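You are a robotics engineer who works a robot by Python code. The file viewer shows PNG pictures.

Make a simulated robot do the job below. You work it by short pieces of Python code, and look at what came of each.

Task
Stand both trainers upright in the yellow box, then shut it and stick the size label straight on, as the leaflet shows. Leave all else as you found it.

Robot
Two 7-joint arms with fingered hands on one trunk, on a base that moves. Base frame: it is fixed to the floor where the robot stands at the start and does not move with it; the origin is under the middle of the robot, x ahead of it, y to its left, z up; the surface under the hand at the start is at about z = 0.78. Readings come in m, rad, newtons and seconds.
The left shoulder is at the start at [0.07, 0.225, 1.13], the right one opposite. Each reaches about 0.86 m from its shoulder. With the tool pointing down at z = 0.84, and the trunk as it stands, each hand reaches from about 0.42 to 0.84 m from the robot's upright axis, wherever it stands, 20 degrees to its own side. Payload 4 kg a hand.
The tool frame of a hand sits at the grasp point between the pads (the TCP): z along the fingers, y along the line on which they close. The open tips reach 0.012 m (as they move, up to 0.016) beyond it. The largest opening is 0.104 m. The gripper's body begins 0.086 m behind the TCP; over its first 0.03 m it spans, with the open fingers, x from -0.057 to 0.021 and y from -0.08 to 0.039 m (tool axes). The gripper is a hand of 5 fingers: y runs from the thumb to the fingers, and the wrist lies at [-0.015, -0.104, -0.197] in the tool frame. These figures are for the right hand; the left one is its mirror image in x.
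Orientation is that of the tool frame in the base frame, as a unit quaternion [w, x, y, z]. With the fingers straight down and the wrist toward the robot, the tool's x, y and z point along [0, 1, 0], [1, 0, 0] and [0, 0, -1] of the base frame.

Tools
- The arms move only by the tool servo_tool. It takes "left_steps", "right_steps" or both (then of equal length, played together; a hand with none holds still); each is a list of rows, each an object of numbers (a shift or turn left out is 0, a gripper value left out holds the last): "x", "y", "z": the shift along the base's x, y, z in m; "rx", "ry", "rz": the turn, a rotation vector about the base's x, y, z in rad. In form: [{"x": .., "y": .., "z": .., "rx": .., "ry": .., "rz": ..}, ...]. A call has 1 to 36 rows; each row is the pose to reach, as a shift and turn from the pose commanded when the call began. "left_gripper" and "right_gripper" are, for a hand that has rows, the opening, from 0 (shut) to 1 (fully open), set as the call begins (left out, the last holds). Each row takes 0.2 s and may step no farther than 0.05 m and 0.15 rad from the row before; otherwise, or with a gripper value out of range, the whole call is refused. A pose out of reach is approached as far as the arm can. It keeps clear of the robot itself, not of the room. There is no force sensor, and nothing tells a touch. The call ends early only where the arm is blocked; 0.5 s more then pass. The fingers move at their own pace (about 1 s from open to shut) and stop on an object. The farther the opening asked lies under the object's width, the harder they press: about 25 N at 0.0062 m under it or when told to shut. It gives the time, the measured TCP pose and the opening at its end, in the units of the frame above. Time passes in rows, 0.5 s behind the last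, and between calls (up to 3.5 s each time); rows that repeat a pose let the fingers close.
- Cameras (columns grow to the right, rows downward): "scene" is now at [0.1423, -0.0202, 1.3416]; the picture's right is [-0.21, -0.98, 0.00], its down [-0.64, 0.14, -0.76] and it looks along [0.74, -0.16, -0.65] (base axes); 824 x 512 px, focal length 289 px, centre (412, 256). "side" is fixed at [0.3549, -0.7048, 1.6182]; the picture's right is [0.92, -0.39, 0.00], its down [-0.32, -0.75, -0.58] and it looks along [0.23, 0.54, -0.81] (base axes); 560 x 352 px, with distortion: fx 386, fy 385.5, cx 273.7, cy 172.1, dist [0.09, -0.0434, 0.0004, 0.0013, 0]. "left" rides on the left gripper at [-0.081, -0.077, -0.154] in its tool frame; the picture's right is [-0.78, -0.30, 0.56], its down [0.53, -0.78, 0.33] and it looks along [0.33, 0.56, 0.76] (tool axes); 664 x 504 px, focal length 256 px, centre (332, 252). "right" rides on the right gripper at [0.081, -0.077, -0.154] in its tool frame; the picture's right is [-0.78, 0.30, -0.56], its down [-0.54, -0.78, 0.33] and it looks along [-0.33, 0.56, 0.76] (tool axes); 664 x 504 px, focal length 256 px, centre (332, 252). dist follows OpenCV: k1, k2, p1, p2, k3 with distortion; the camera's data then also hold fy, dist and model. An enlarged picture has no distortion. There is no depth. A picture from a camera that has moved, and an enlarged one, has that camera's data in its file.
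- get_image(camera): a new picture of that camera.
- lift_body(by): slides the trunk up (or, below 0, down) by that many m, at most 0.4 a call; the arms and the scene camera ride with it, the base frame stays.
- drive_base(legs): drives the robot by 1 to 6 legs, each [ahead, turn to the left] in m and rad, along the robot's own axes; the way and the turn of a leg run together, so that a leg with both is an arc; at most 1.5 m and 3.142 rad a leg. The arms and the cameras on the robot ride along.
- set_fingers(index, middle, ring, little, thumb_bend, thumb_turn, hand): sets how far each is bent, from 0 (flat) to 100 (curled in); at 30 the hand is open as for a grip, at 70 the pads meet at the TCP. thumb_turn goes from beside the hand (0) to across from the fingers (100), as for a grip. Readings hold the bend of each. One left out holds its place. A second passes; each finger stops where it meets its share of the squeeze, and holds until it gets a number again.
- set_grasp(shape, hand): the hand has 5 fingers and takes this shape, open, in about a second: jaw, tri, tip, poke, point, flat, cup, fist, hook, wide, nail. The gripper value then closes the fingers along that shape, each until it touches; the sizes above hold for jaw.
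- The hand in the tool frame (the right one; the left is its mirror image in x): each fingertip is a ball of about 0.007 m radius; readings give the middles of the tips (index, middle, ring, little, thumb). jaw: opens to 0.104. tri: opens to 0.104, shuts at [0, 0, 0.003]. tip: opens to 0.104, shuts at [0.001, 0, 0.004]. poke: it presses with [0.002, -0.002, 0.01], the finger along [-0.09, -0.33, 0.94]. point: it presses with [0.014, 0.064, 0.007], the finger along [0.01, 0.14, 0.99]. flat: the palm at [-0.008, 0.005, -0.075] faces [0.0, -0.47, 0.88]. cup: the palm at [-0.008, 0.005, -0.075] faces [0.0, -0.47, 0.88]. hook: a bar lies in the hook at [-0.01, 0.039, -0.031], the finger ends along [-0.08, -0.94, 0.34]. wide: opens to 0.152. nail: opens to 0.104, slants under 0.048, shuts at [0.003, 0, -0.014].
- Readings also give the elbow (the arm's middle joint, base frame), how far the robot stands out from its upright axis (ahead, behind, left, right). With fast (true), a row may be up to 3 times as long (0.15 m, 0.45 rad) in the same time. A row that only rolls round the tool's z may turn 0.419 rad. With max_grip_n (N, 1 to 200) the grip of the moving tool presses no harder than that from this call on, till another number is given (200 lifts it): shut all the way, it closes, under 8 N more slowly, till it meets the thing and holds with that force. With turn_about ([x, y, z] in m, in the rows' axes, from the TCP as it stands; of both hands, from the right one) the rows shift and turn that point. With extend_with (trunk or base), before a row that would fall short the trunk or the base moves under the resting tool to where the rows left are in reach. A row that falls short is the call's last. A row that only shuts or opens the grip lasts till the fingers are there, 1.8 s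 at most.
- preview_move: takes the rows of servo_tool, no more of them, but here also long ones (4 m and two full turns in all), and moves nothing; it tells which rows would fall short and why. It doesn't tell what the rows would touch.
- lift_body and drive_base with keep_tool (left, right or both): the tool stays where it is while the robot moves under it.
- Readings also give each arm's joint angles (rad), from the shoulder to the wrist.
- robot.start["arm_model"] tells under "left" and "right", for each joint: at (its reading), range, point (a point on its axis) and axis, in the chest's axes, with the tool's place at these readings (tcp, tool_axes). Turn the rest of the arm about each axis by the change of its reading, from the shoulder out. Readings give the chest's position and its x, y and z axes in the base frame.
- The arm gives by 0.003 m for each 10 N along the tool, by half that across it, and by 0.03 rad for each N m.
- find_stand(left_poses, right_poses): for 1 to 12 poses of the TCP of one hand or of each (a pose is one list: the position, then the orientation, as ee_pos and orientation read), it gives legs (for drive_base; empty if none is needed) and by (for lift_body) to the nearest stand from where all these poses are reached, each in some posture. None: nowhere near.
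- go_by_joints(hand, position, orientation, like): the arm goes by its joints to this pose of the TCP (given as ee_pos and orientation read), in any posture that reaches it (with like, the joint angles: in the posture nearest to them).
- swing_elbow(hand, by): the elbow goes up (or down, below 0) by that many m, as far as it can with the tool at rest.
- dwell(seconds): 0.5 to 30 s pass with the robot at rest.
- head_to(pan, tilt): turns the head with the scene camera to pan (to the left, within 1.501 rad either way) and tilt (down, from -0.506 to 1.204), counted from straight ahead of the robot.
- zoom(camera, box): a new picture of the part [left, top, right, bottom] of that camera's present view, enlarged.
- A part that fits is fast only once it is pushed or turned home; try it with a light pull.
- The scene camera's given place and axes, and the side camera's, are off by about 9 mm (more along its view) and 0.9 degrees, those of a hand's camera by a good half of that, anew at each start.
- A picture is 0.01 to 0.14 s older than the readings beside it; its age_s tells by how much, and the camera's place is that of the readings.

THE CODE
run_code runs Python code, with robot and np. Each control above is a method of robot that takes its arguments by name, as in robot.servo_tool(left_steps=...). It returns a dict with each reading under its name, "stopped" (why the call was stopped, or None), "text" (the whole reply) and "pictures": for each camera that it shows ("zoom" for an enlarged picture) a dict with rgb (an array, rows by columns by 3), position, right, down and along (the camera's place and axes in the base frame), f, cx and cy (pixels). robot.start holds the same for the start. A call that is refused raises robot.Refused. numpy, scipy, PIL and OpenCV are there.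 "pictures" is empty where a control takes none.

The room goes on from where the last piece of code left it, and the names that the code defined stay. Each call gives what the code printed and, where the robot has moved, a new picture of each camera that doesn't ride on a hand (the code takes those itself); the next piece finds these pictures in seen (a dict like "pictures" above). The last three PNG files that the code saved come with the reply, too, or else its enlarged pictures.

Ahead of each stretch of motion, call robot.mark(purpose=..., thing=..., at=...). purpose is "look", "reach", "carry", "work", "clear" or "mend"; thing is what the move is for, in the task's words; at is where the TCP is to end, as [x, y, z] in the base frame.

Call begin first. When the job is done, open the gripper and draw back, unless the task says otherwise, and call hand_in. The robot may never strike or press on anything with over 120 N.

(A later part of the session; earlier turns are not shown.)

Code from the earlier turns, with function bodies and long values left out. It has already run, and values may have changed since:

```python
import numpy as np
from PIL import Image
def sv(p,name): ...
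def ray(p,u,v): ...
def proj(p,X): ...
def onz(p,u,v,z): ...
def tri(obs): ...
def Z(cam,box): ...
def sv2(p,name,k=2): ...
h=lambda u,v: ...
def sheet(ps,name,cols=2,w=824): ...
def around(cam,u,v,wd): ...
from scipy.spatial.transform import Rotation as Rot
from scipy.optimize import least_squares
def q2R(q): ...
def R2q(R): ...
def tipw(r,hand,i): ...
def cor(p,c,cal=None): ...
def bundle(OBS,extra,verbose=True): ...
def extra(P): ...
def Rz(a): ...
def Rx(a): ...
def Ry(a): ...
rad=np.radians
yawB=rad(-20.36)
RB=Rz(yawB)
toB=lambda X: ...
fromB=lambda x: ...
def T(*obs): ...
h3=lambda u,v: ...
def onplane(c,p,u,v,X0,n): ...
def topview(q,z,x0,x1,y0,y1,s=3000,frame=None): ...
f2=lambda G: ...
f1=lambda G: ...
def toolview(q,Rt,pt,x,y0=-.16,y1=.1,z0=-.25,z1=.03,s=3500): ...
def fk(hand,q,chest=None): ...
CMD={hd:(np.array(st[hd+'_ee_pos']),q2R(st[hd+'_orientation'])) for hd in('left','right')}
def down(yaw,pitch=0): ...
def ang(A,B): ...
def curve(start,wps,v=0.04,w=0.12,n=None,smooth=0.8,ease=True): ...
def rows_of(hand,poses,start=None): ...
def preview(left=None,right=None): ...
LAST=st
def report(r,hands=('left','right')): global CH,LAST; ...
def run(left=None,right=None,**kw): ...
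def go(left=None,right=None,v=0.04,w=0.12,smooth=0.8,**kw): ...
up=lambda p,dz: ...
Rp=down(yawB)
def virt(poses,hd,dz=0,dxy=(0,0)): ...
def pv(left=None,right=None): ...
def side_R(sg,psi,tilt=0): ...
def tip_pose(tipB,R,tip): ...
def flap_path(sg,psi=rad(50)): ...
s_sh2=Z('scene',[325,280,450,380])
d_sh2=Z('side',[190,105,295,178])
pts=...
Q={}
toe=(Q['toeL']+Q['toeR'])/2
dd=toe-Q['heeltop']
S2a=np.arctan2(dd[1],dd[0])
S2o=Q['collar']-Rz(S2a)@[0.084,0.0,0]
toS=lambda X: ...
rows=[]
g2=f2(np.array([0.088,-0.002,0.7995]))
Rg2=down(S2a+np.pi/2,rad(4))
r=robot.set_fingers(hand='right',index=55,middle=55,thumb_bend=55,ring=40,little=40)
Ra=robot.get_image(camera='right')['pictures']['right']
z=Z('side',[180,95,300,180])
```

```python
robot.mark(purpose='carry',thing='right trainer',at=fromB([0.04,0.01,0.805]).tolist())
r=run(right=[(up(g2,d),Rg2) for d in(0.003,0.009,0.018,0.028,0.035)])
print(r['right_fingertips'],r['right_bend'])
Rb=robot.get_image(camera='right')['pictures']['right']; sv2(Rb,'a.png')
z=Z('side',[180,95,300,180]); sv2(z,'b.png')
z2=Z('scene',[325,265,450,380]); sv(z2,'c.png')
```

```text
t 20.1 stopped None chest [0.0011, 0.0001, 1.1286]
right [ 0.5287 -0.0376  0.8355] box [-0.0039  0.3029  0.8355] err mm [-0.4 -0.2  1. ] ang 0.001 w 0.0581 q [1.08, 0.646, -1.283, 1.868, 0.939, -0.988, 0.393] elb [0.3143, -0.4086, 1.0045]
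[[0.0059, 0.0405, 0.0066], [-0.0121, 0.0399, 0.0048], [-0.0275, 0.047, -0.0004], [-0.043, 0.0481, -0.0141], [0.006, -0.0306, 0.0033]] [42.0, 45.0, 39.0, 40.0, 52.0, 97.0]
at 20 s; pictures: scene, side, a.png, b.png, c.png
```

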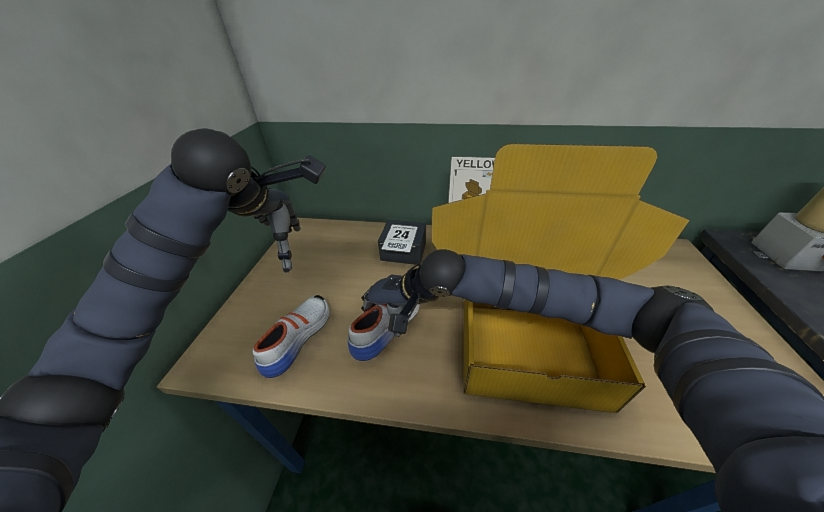

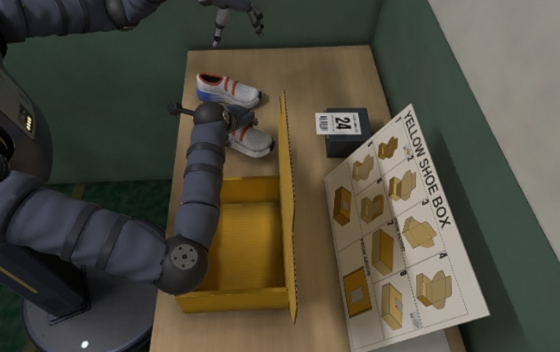

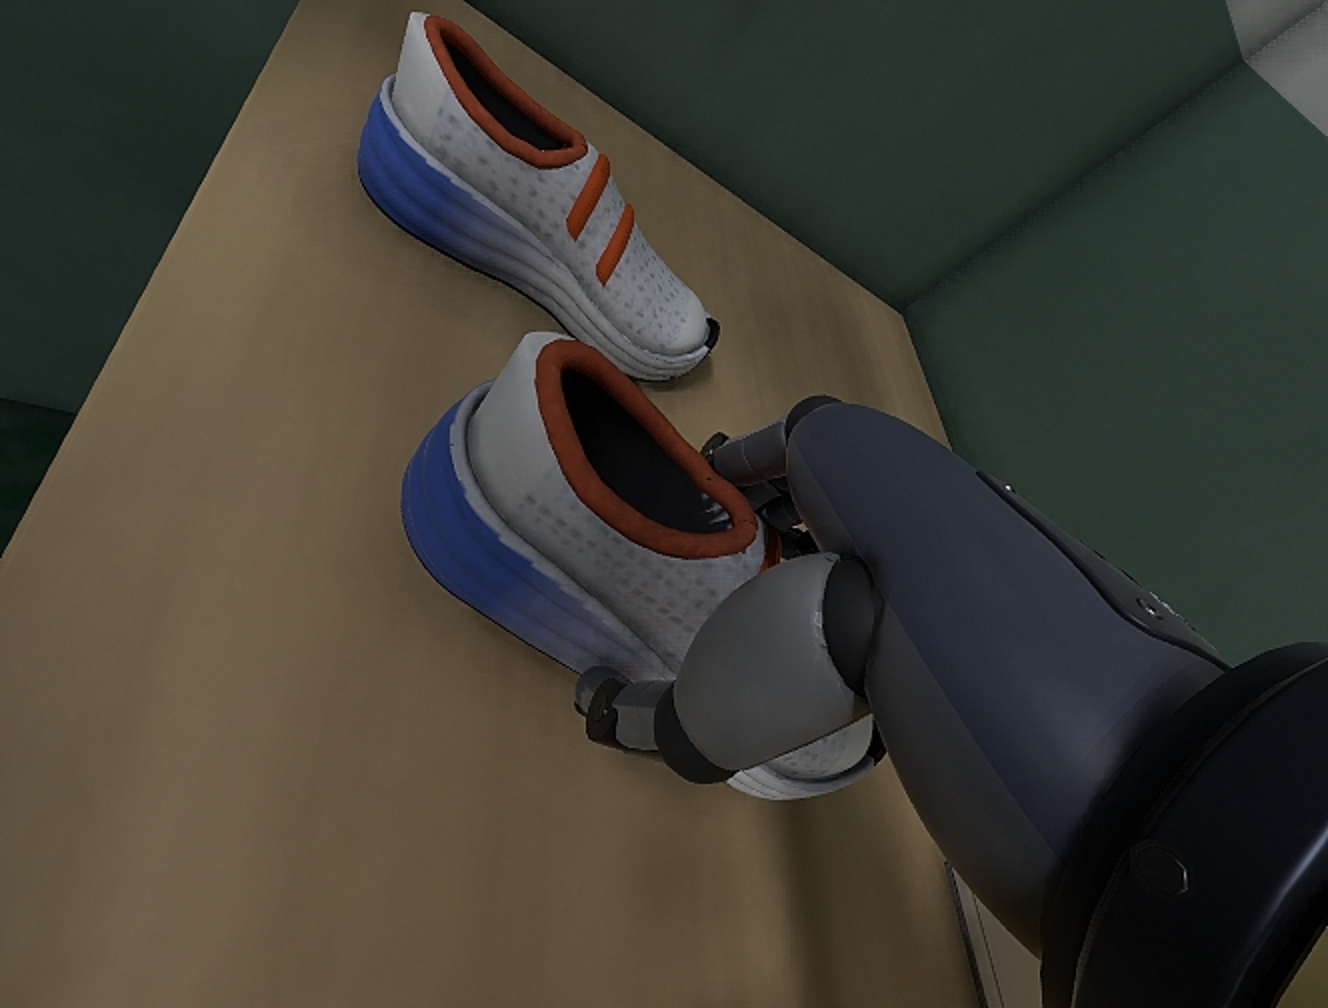

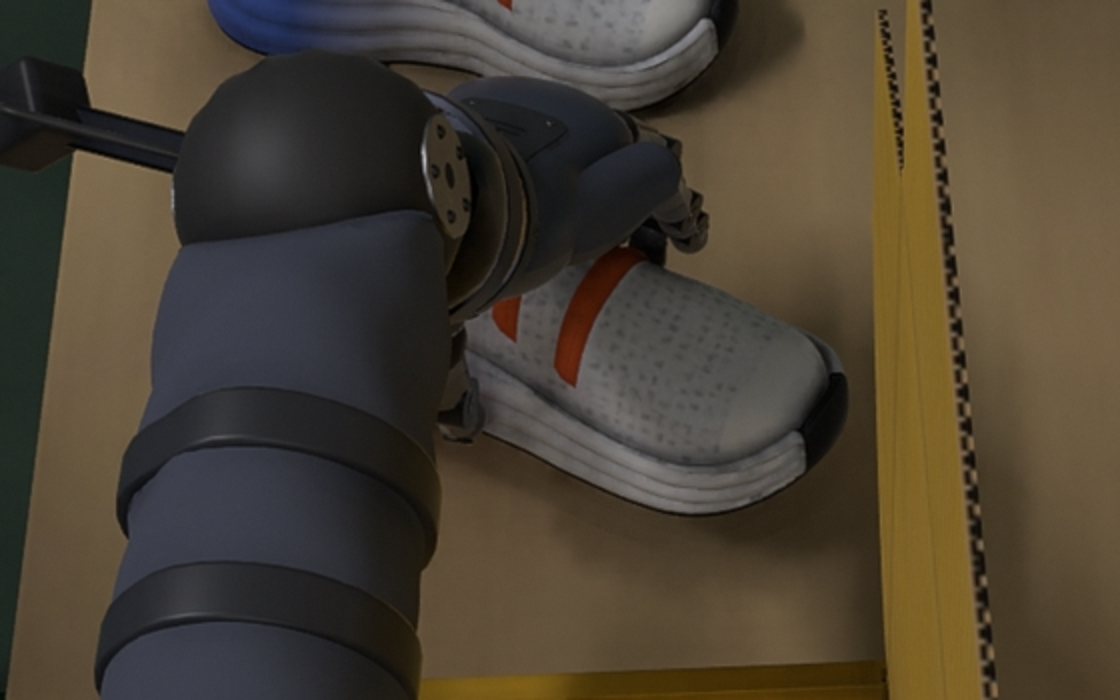

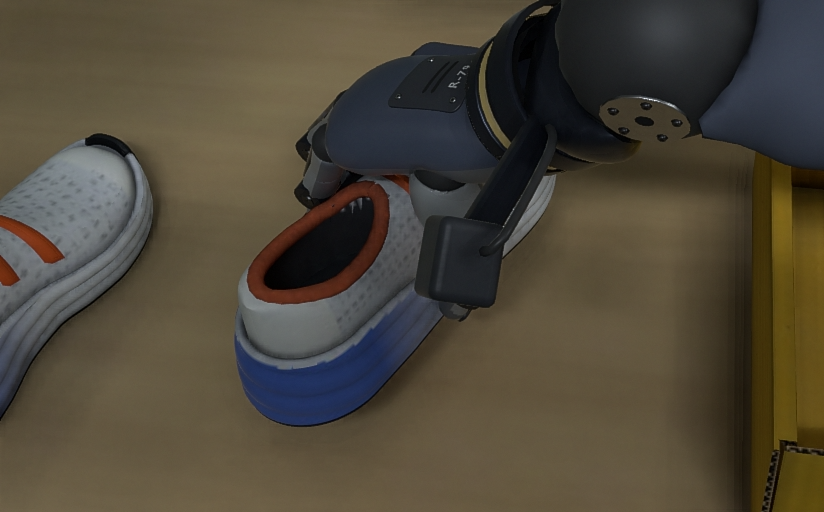

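```python
MS={'collar':[0.084,0,0.0694],'heeltop':[0.0044,0,0.0684],'toeL':[0.191,0.012,0.029],'toeR':[0.191,-0.012,0.029],'sa':[0.1215,-0.0297,0.0327],'sb':[0.0991,-0.0267,0.040]}
def fitpose(obs,x0,model):
    def f(x):
        R=Rot.from_rotvec(x[3:]).as_matrix();out=[]
        for k,c,p,u,v in obs:
            q=cor(p,c);X=x[:3]+R@np.array(model[k]);zz=(X-q['position'])@q['along']
            out+=list((proj(q,X)[0]-[u,v])/p['f']*zz*1000)
        return np.array(out+list(x[3:5]*20))
    s=least_squares(f,x0);print(np.round(s.fun,1));return s.x[:3],Rot.from_rotvec(s.x[3:]).as_matrix()
o,Rs=fitpose([('collar','scene',z2,374,184),('collar','right',Rb,*h(748,523)),('heeltop','scene',z2,247,305),('heeltop','right',Rb,*h(524,338)),('toeR','side',z,*h(800,432)),('toeL','side',z,*h(836,374)),('sa','side',z,*h(576,386)),('sb','side',z,*h(516,342))],np.r_[S2o[:2],0.816,0,0,S2a],MS)
print(o,Rot.from_matrix(Rs).as_euler('ZYX',degrees=True))
pc,Rc=CMD['right']
yaw_s=Rot.from_matrix(Rs).as_euler('ZYX')[0]
dR=Rz(yawB-np.pi/2-yaw_s)
cen=o+Rs@[0.098,0,0]
tgt=fromB([0.040,0,0.786])
pP=tgt+dR@(pc-cen);RP=dR@Rc
print(cen,pP,toB(pP),np.degrees(yawB-np.pi/2-yaw_s))
```

```text
[-0.9 -1.1 -0.6  2.5 -0.7 -0.6 -1.   0.4 -0.1 -0.8 -1.   0.6  0.3 -0.1  0.5 -0.6  0.3  0.3]
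[0.4779 0.0368 0.819 ] [-48.5217   1.1062   0.5567]
[ 0.5428 -0.0366  0.8171] [ 0.4573 -0.3251  0.8034] [0.0292 0.0085 0.8034] -61.838310223027634
at 20 s; pictures: none, as the robot has not moved
```

```python
pP=pP+RB@[0.004,0,0]
robot.mark(purpose='carry',thing='right trainer',at=pP.tolist())
r=go(right=[(up(g2,0.10),down(rad(40),rad(4))),(fromB([-0.005,0.27,0.935]),down(rad(25),rad(4))),(fromB([0.015,0.13,0.938]),down(rad(-2),rad(4))),(up(pP,0.125),RP),(up(pP,0.09),RP)],v=0.03,w=0.1)
print(r['right_fingertips'],r['right_bend'])
Rc_=robot.get_image(camera='right')['pictures']['right']; sv2(Rc_,'a.png')
if r['right_gripper_width']>0.054:
    r=go(right=[(up(pP,0.015),RP),(up(pP,0.008),RP)],v=0.025)
    r=run(right=[(up(pP,0.003),RP),(pP,RP)])
print(r['right_fingertips'],r['right_bend'])
Rd=robot.get_image(camera='right')['pictures']['right']; sv2(Rd,'b.png')
z=Z('side',[150,160,330,330]); sv2(z,'c.png')
```

```text
t 24.0 stopped None chest [0.0003, 0.0005, 1.132]
right [ 0.4591 -0.3266  0.893 ] box [0.0314 0.0078 0.893 ] err mm [-1.9 -0.1 -0.4] ang 0.004 w 0.058 q [0.955, 1.386, -1.103, 2.334, 0.716, -1.297, 1.29] elb [0.1401, -0.5454, 1.0952]
[[0.0059, 0.0405, 0.0066], [-0.0121, 0.0399, 0.0048], [-0.0275, 0.047, -0.0004], [-0.043, 0.0481, -0.0141], [0.006, -0.0306, 0.0033]] [42.0, 45.0, 39.0, 40.0, 52.0, 97.0]
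t 25.3 stopped None chest [0.0004, 0.0005, 1.132]
right [ 0.4618 -0.3264  0.8095] box [0.0339 0.0089 0.8095] err mm [ 0.8  0.1 -1.9] ang 0.004 w 0.0577 q [0.782, 1.321, -1.197, 2.236, 0.461, -1.166, 1.4] elb [0.1445, -0.5384, 1.0661]
t 26.2 stopped None chest [0.0, 0.0006, 1.132]
right [ 0.4621 -0.3267  0.8042] box [0.0343 0.0087 0.8042] err mm [ 1.1 -0.2  0.8] ang 0.005 w 0.0577 q [0.771, 1.314, -1.203, 2.227, 0.44, -1.157, 1.408] elb [0.1485, -0.5376, 1.0639]
[[0.0059, 0.0405, 0.0066], [-0.0115, 0.0394, 0.0057], [-0.0275, 0.047, -0.0004], [-0.043, 0.0481, -0.0141], [0.0055, -0.0316, 0.003]] [42.0, 45.0, 39.0, 40.0, 51.0, 97.0]
at 26 s; pictures: scene, side, a.png, b.png, c.png
```

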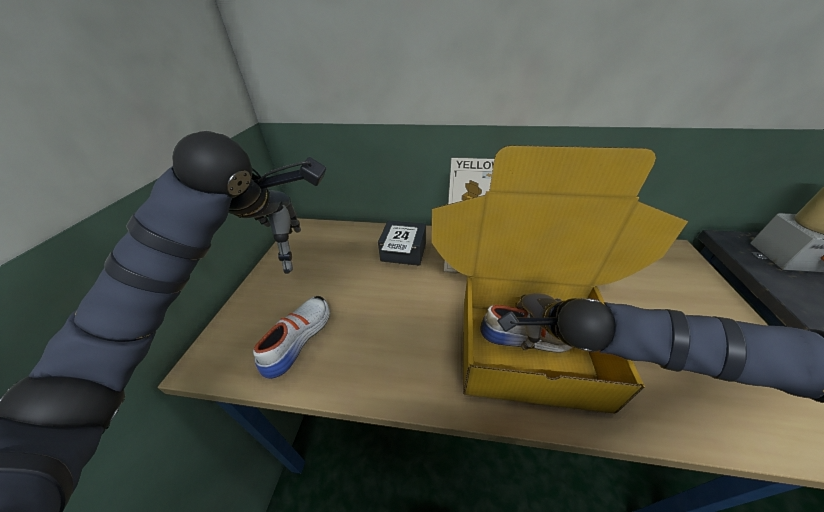

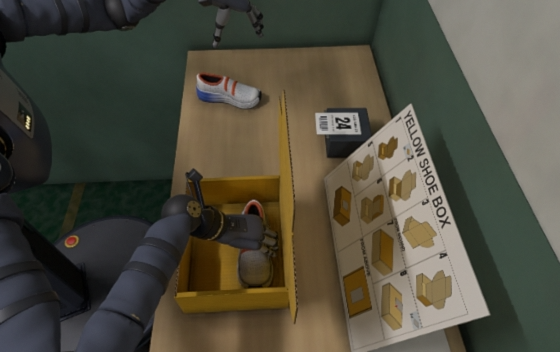

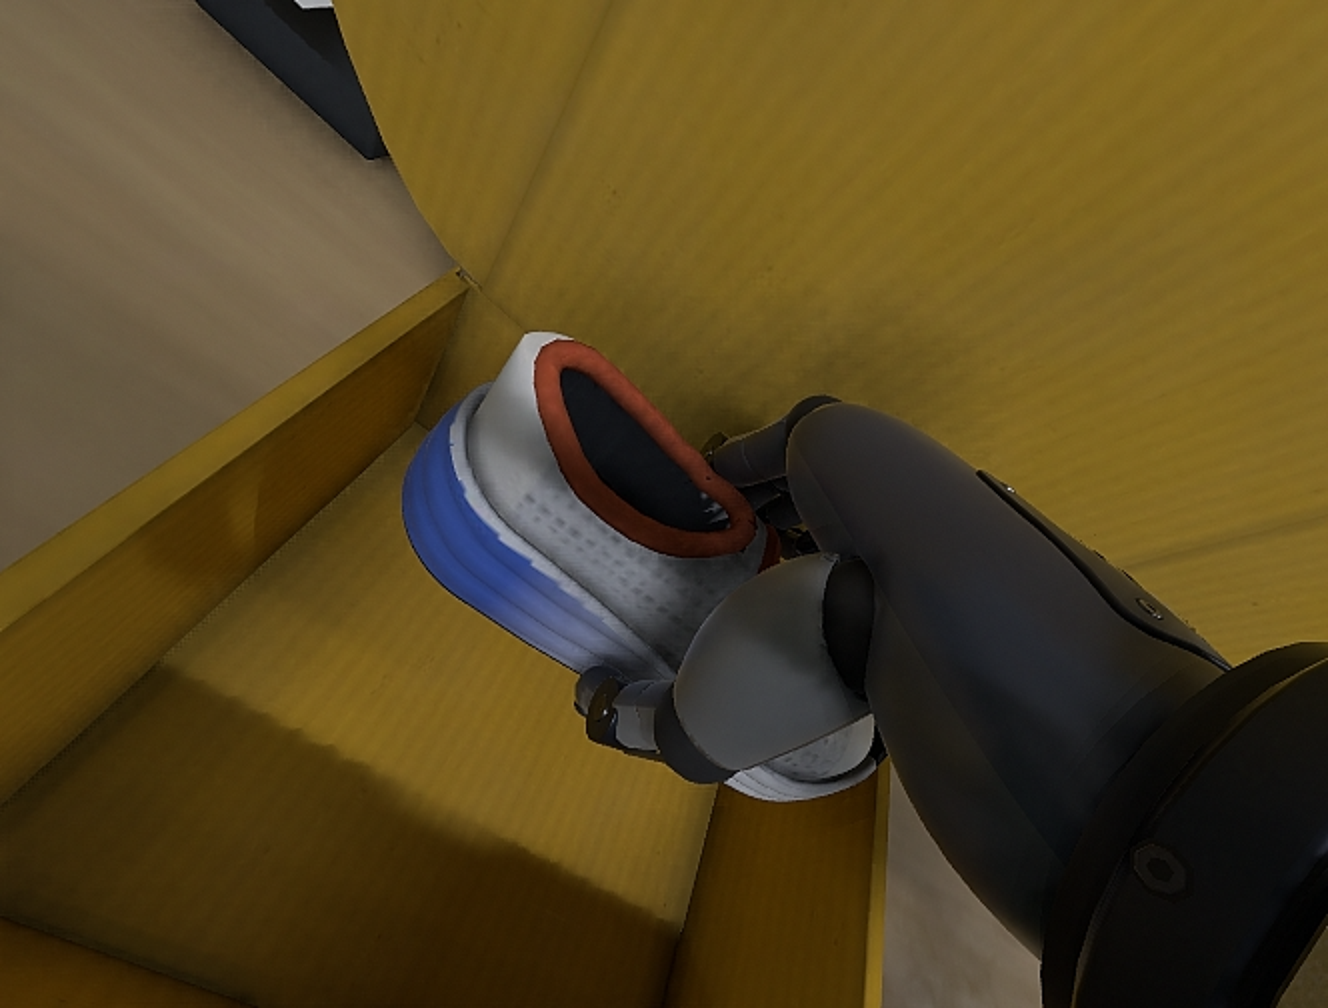

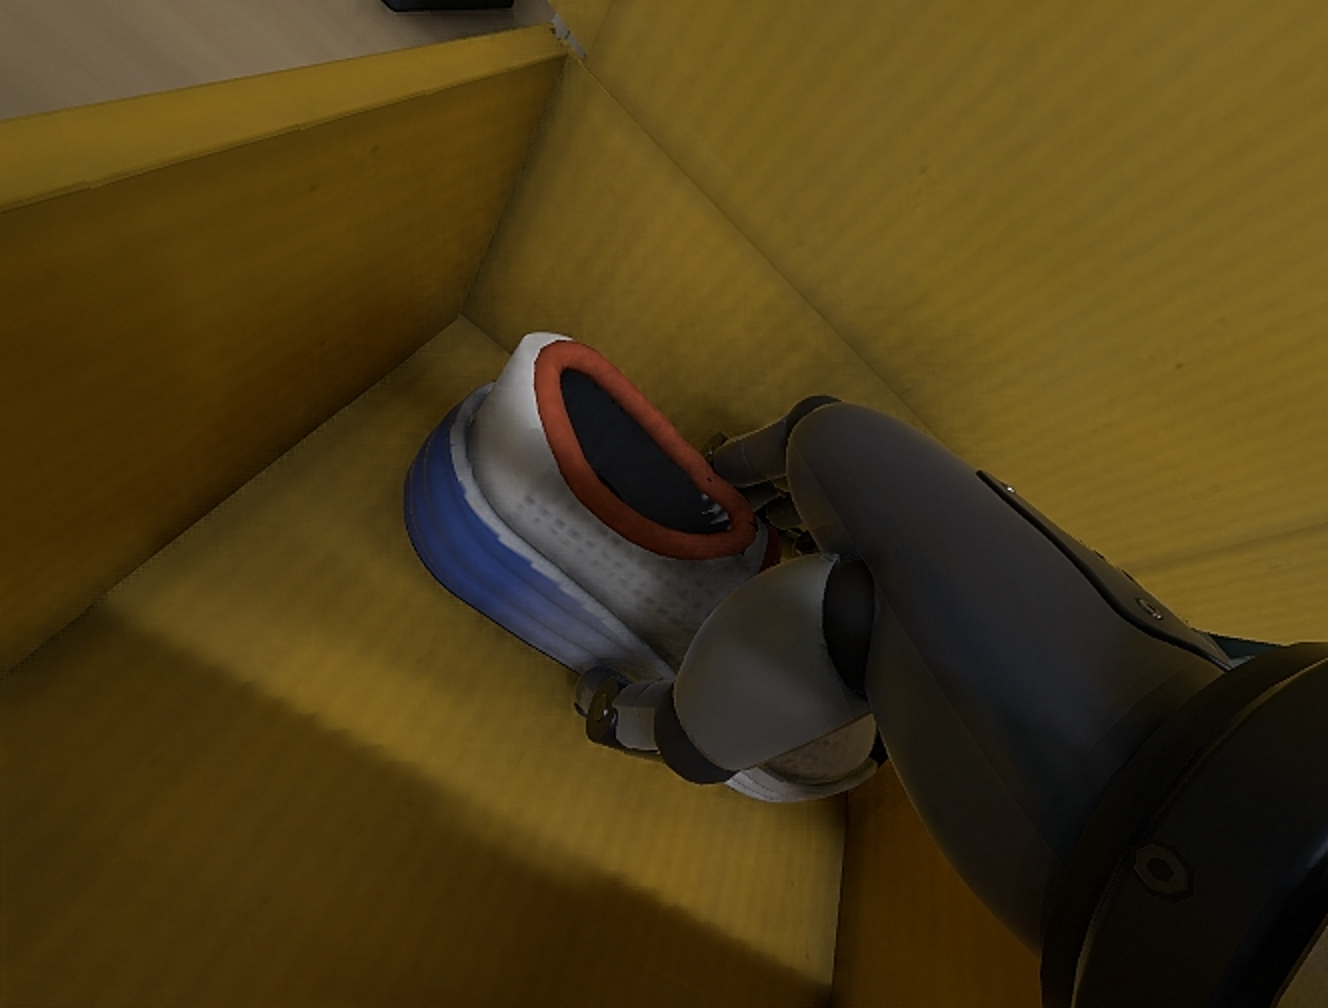

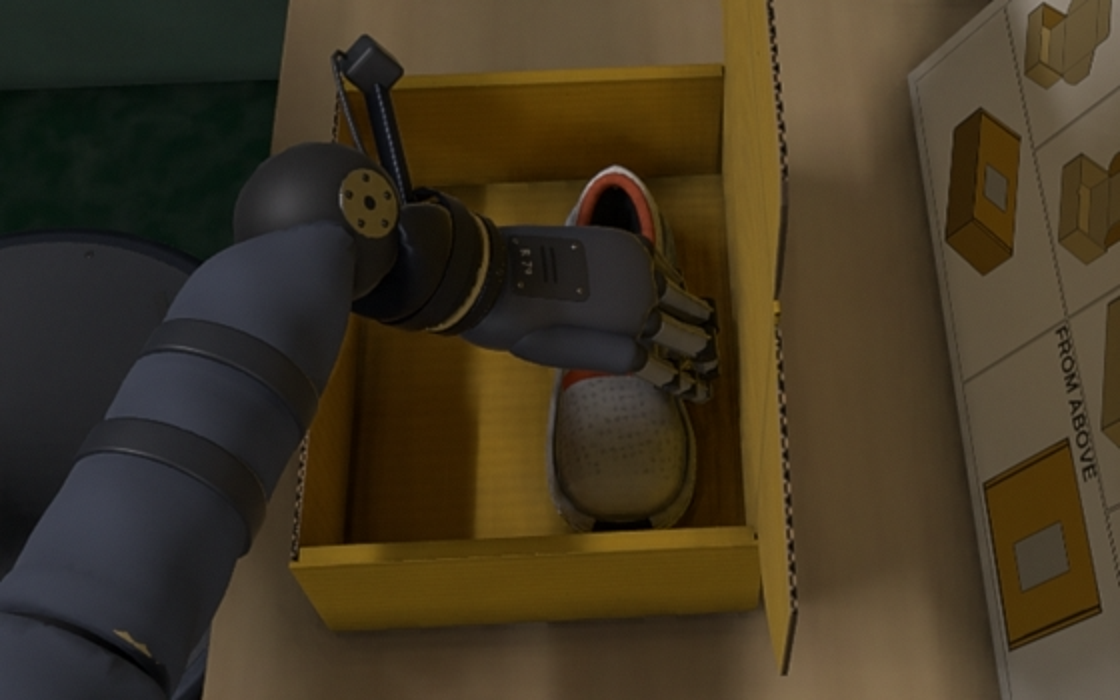

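```python
robot.mark(purpose='clear',thing='right trainer',at=CMD['right'][0].tolist())
r=robot.set_fingers(hand='right',index=38,middle=39,thumb_bend=42);report(r,['right'])
S1o=f1(np.array([0.001,-0.0055,0]));S1a=rad(-35.4)
g1=f1(np.array([0.093,0.001,0.799]));Rg1=down(S1a+np.pi/2,rad(2))
robot.mark(purpose='reach',thing='left trainer',at=g1.tolist())
wl=[(up(g1,0.11),Rg1),(up(g1,0.06),Rg1),(g1,Rg1)]
pv(left=wl)
r=go(left=wl,v=0.035,w=0.13,left_gripper=0.92)
r=robot.set_fingers(hand='left',index=55,middle=55,thumb_bend=50,ring=39,little=39,thumb_turn=100);report(r,['left']);print(r['left_fingertips'],r['left_bend'])
La=robot.get_image(camera='left')['pictures']['left']; sv2(La,'a.png')
z=Z('side',[170,45,300,130]); sv2(z,'b.png')
```

```text
t 27.5 stopped None chest [0.0003, 0.0006, 1.132]
right [ 0.4632 -0.3263  0.8025] box [0.0351 0.0095 0.8025] err mm [ 2.2  0.2 -0.9] ang 0.003 w 0.0784 q [0.77, 1.314, -1.203, 2.225, 0.442, -1.154, 1.407] elb [0.1485, -0.5376, 1.0639]
    every row is in reach
t 30.6 stopped None chest [0.0003, -0.0005, 1.1294]
left [0.5754 0.1655 0.7999] box [-0.0308  0.5096  0.7999] err mm [-0.5 -1.4  0.9] ang 0.005 w 0.0953 q [1.257, 0.473, -1.562, 1.613, 0.698, -1.799, 2.077] elb [0.3582, 0.3563, 1.0368]
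t 31.9 stopped None chest [0.0003, -0.0003, 1.1294]
left [0.575  0.1654 0.8002] box [-0.0311  0.5094  0.8002] err mm [-0.9 -1.5  1.2] ang 0.004 w 0.0597 q [1.257, 0.473, -1.562, 1.614, 0.698, -1.799, 2.077] elb [0.3582, 0.3563, 1.0368]
[[-0.0078, 0.0345, 0.0056], [0.0115, 0.033, 0.0044], [0.0278, 0.0483, -0.0005], [0.043, 0.049, -0.0146], [0.0, -0.0389, 0.0028]] [47.0, 50.0, 39.0, 39.0, 45.0, 99.0]
at 32 s; pictures: scene, side, a.png, b.png
```

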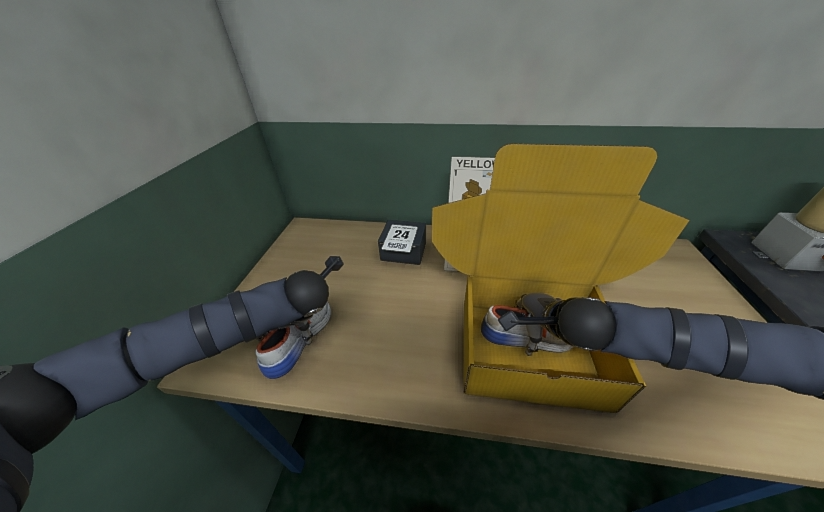

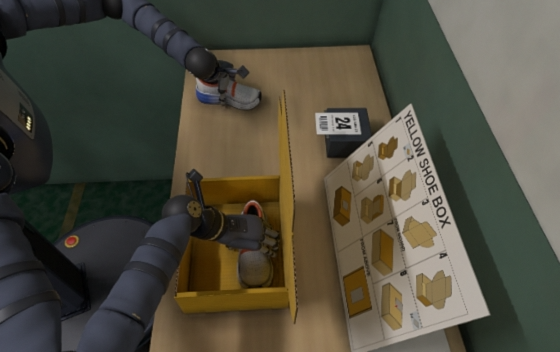

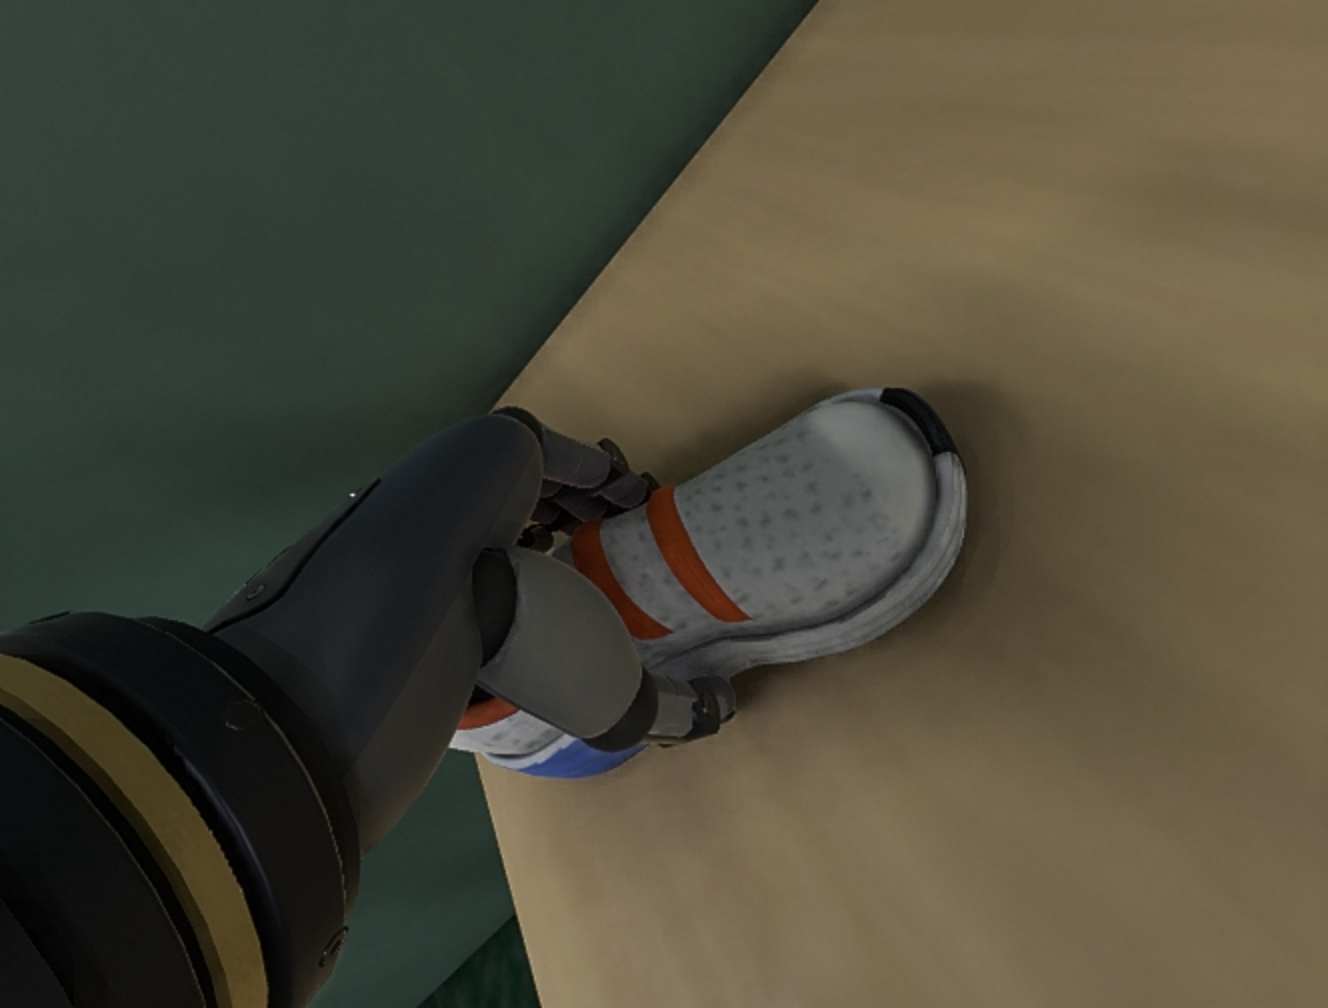

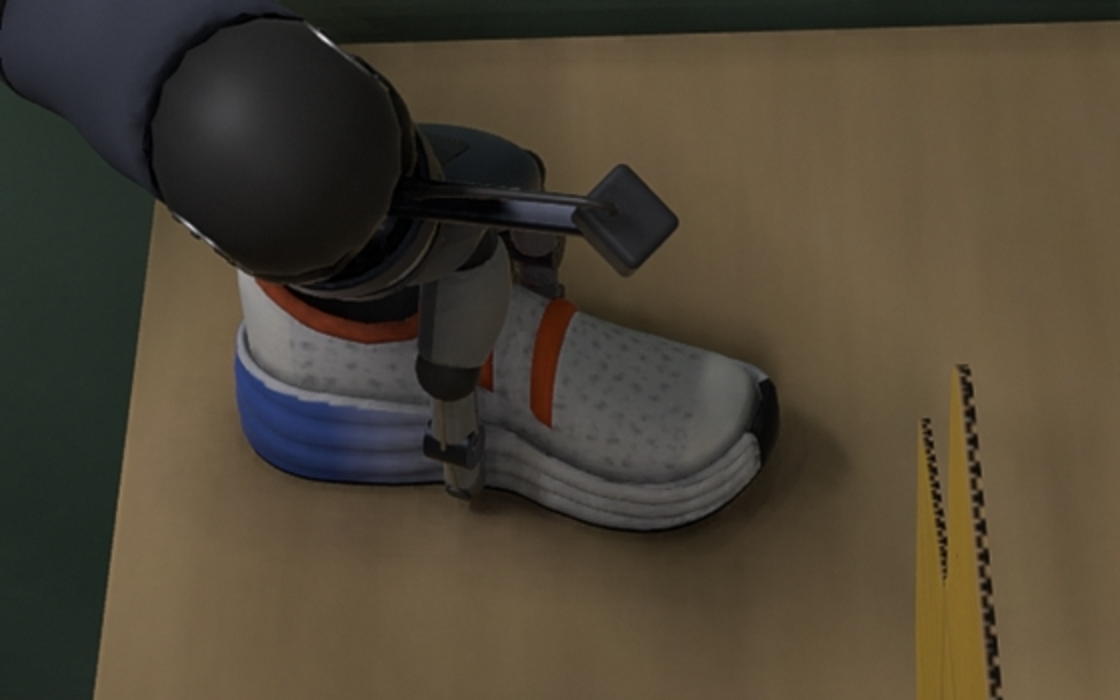

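```python
robot.mark(purpose='carry',thing='left trainer',at=fromB([-0.046,0.005,0.804]).tolist())
pr,Rr=CMD['right']
ds=(0.003,0.009,0.018,0.028,0.035)
r=run(left=[(up(g1,d),Rg1) for d in ds],right=[(up(pr,d)-RB[:,0]*d*0.03,Rr) for d in ds])
print(r['left_fingertips'],r['left_bend'])
Lb=robot.get_image(camera='left')['pictures']['left']; sv2(Lb,'a.png')
z=Z('side',[170,40,300,125]); sv2(z,'b.png')
z2=Z('scene',[230,255,360,385]); sv(z2,'c.png')
p1=fromB([-0.046,0.005,0.804])
for hdg in(-28,-33):
    H_=rad(hdg);print(hdg)
    pv(left=virt([(up(p1,0.135),Rp),(p1,Rp),(up(p1,0.135),Rp)]+flap_path(1),H_,0.1),
       right=[(fromB([-0.01,-0.06,0.90]),Rp)]*3+virt(flap_path(-1),H_,0.1))
```

```text
t 33.4 stopped None chest [0.0006, -0.0004, 1.1294]
left [0.5776 0.1656 0.8351] box [-0.0287  0.5105  0.8351] err mm [ 1.7 -1.3  1.1] ang 0.004 w 0.0592 q [1.302, 0.483, -1.517, 1.649, 0.735, -1.862, 2.047] elb [0.3626, 0.3593, 1.0466]
right [ 0.461  -0.3252  0.8391] box [0.0327 0.0097 0.8391] err mm [1.  1.  0.7] ang 0.003 w 0.0784 q [0.878, 1.354, -1.203, 2.285, 0.553, -1.21, 1.367] elb [0.1414, -0.5438, 1.0763]
[[-0.0064, 0.0358, 0.0064], [0.0115, 0.033, 0.0044], [0.0278, 0.0483, -0.0005], [0.043, 0.049, -0.0146], [0.0004, -0.038, 0.004]] [47.0, 50.0, 39.0, 39.0, 46.0, 100.0]
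-28
    every row is in reach
-33
    every row is in reach
at 33 s; pictures: scene, side, a.png, b.png, c.png
```

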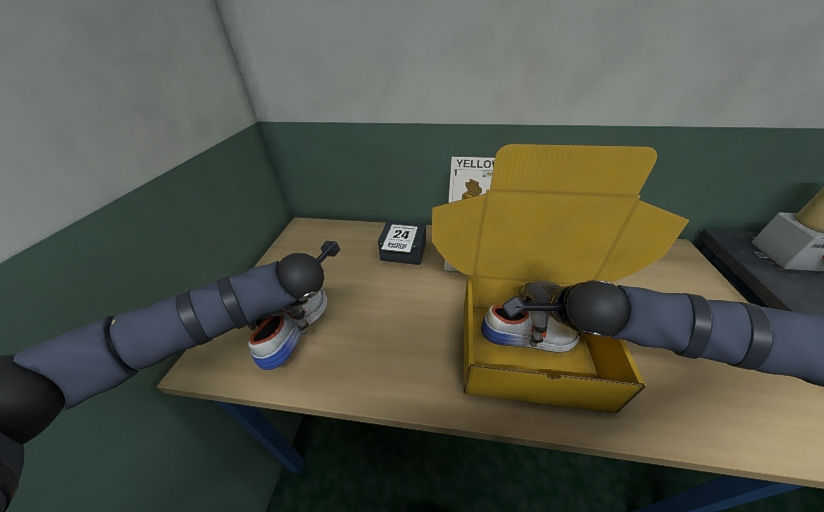

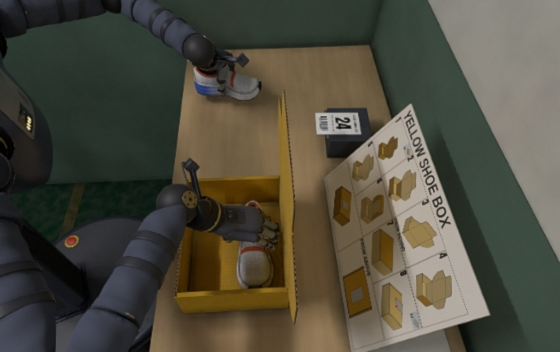

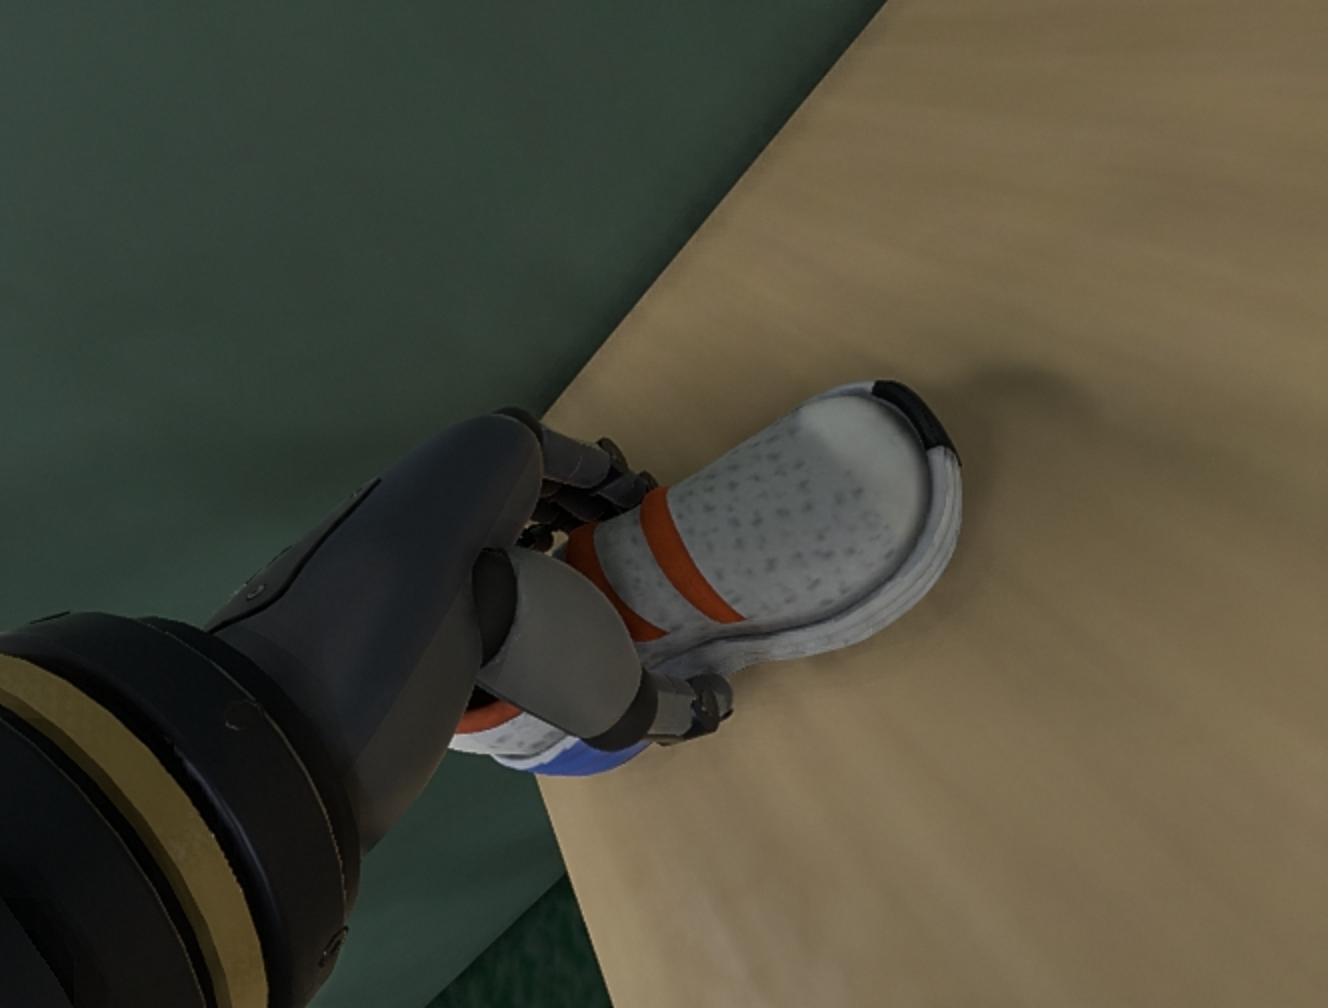

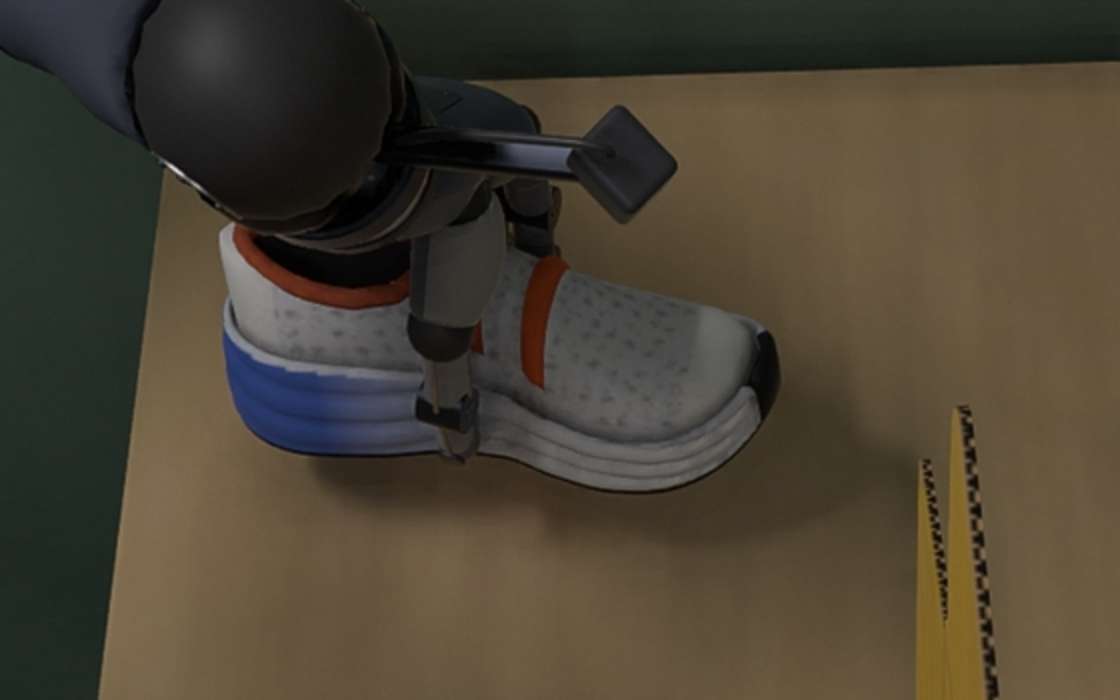

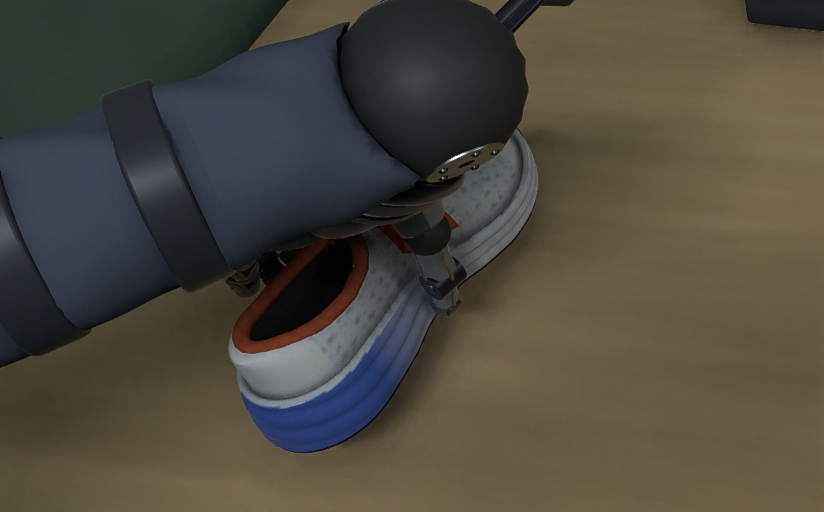

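```python
o,Rs=fitpose([('collar','scene',z2,332,243),('heeltop','scene',z2,236,362),('heeltop','side',z,*h(221,236)),('toeR','side',z,*h(748,386)),('toeL','side',z,*h(757,334)),('toeR','left',Lb,*h(930,447)),('toeL','left',Lb,*h(874,392))],np.r_[S1o[:2],0.816,0,0,S1a],MS)
print(o,Rot.from_matrix(Rs).as_euler('ZYX',degrees=True))
pl,Rl=np.array(LAST['left_ee_pos']),q2R(LAST['left_orientation'])
cenT=Rl.T@(o+Rs@[0.098,0,0]-pl); RsT=Rl.T@Rs; print(cenT)
r=robot.lift_body(by=0.10)
def sync(r,hands=('left','right')):
    for hd in hands: CMD[hd]=(np.array(r[hd+'_ee_pos']),q2R(r[hd+'_orientation']))
for hd in CMD: CMD[hd]=(up(CMD[hd][0],0.10),CMD[hd][1])
report(r);print(r['left_fingertips'])
Lc=robot.get_image(camera='left')['pictures']['left']; sv2(Lc,'a.png')
```

```text
[ 4.9 -5.3 -3.1  4.   1.   0.3 -0.8 -0.9  0.7  1.8 -2.6 -0.6 -0.4  0.7 -0.9 -1.1]
[0.4975 0.215  0.8063] [-32.8977  -3.6195  -1.6913]
[-0.0037 -0.0026  0.0225]
t 35.1 stopped None chest [0.0, 0.0006, 1.2291]
left [0.5778 0.1648 0.9354] box [-0.0283  0.5098  0.9354] err mm [ 1.9 -2.1  1.4] ang 0.005 w 0.0592 q [1.312, 0.483, -1.532, 1.649, 0.745, -1.855, 2.056] elb [0.3661, 0.3614, 1.1546]
right [ 0.4608 -0.3256  0.9387] box [0.0327 0.0093 0.9387] err mm [0.8 0.6 0.3] ang 0.003 w 0.0784 q [0.887, 1.354, -1.213, 2.281, 0.553, -1.206, 1.368] elb [0.1439, -0.544, 1.1772]
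[[-0.0064, 0.0358, 0.0064], [0.0115, 0.033, 0.0044], [0.0278, 0.0483, -0.0005], [0.043, 0.049, -0.0146], [0.0004, -0.038, 0.004]]
at 35 s; pictures: scene, side, a.png
```

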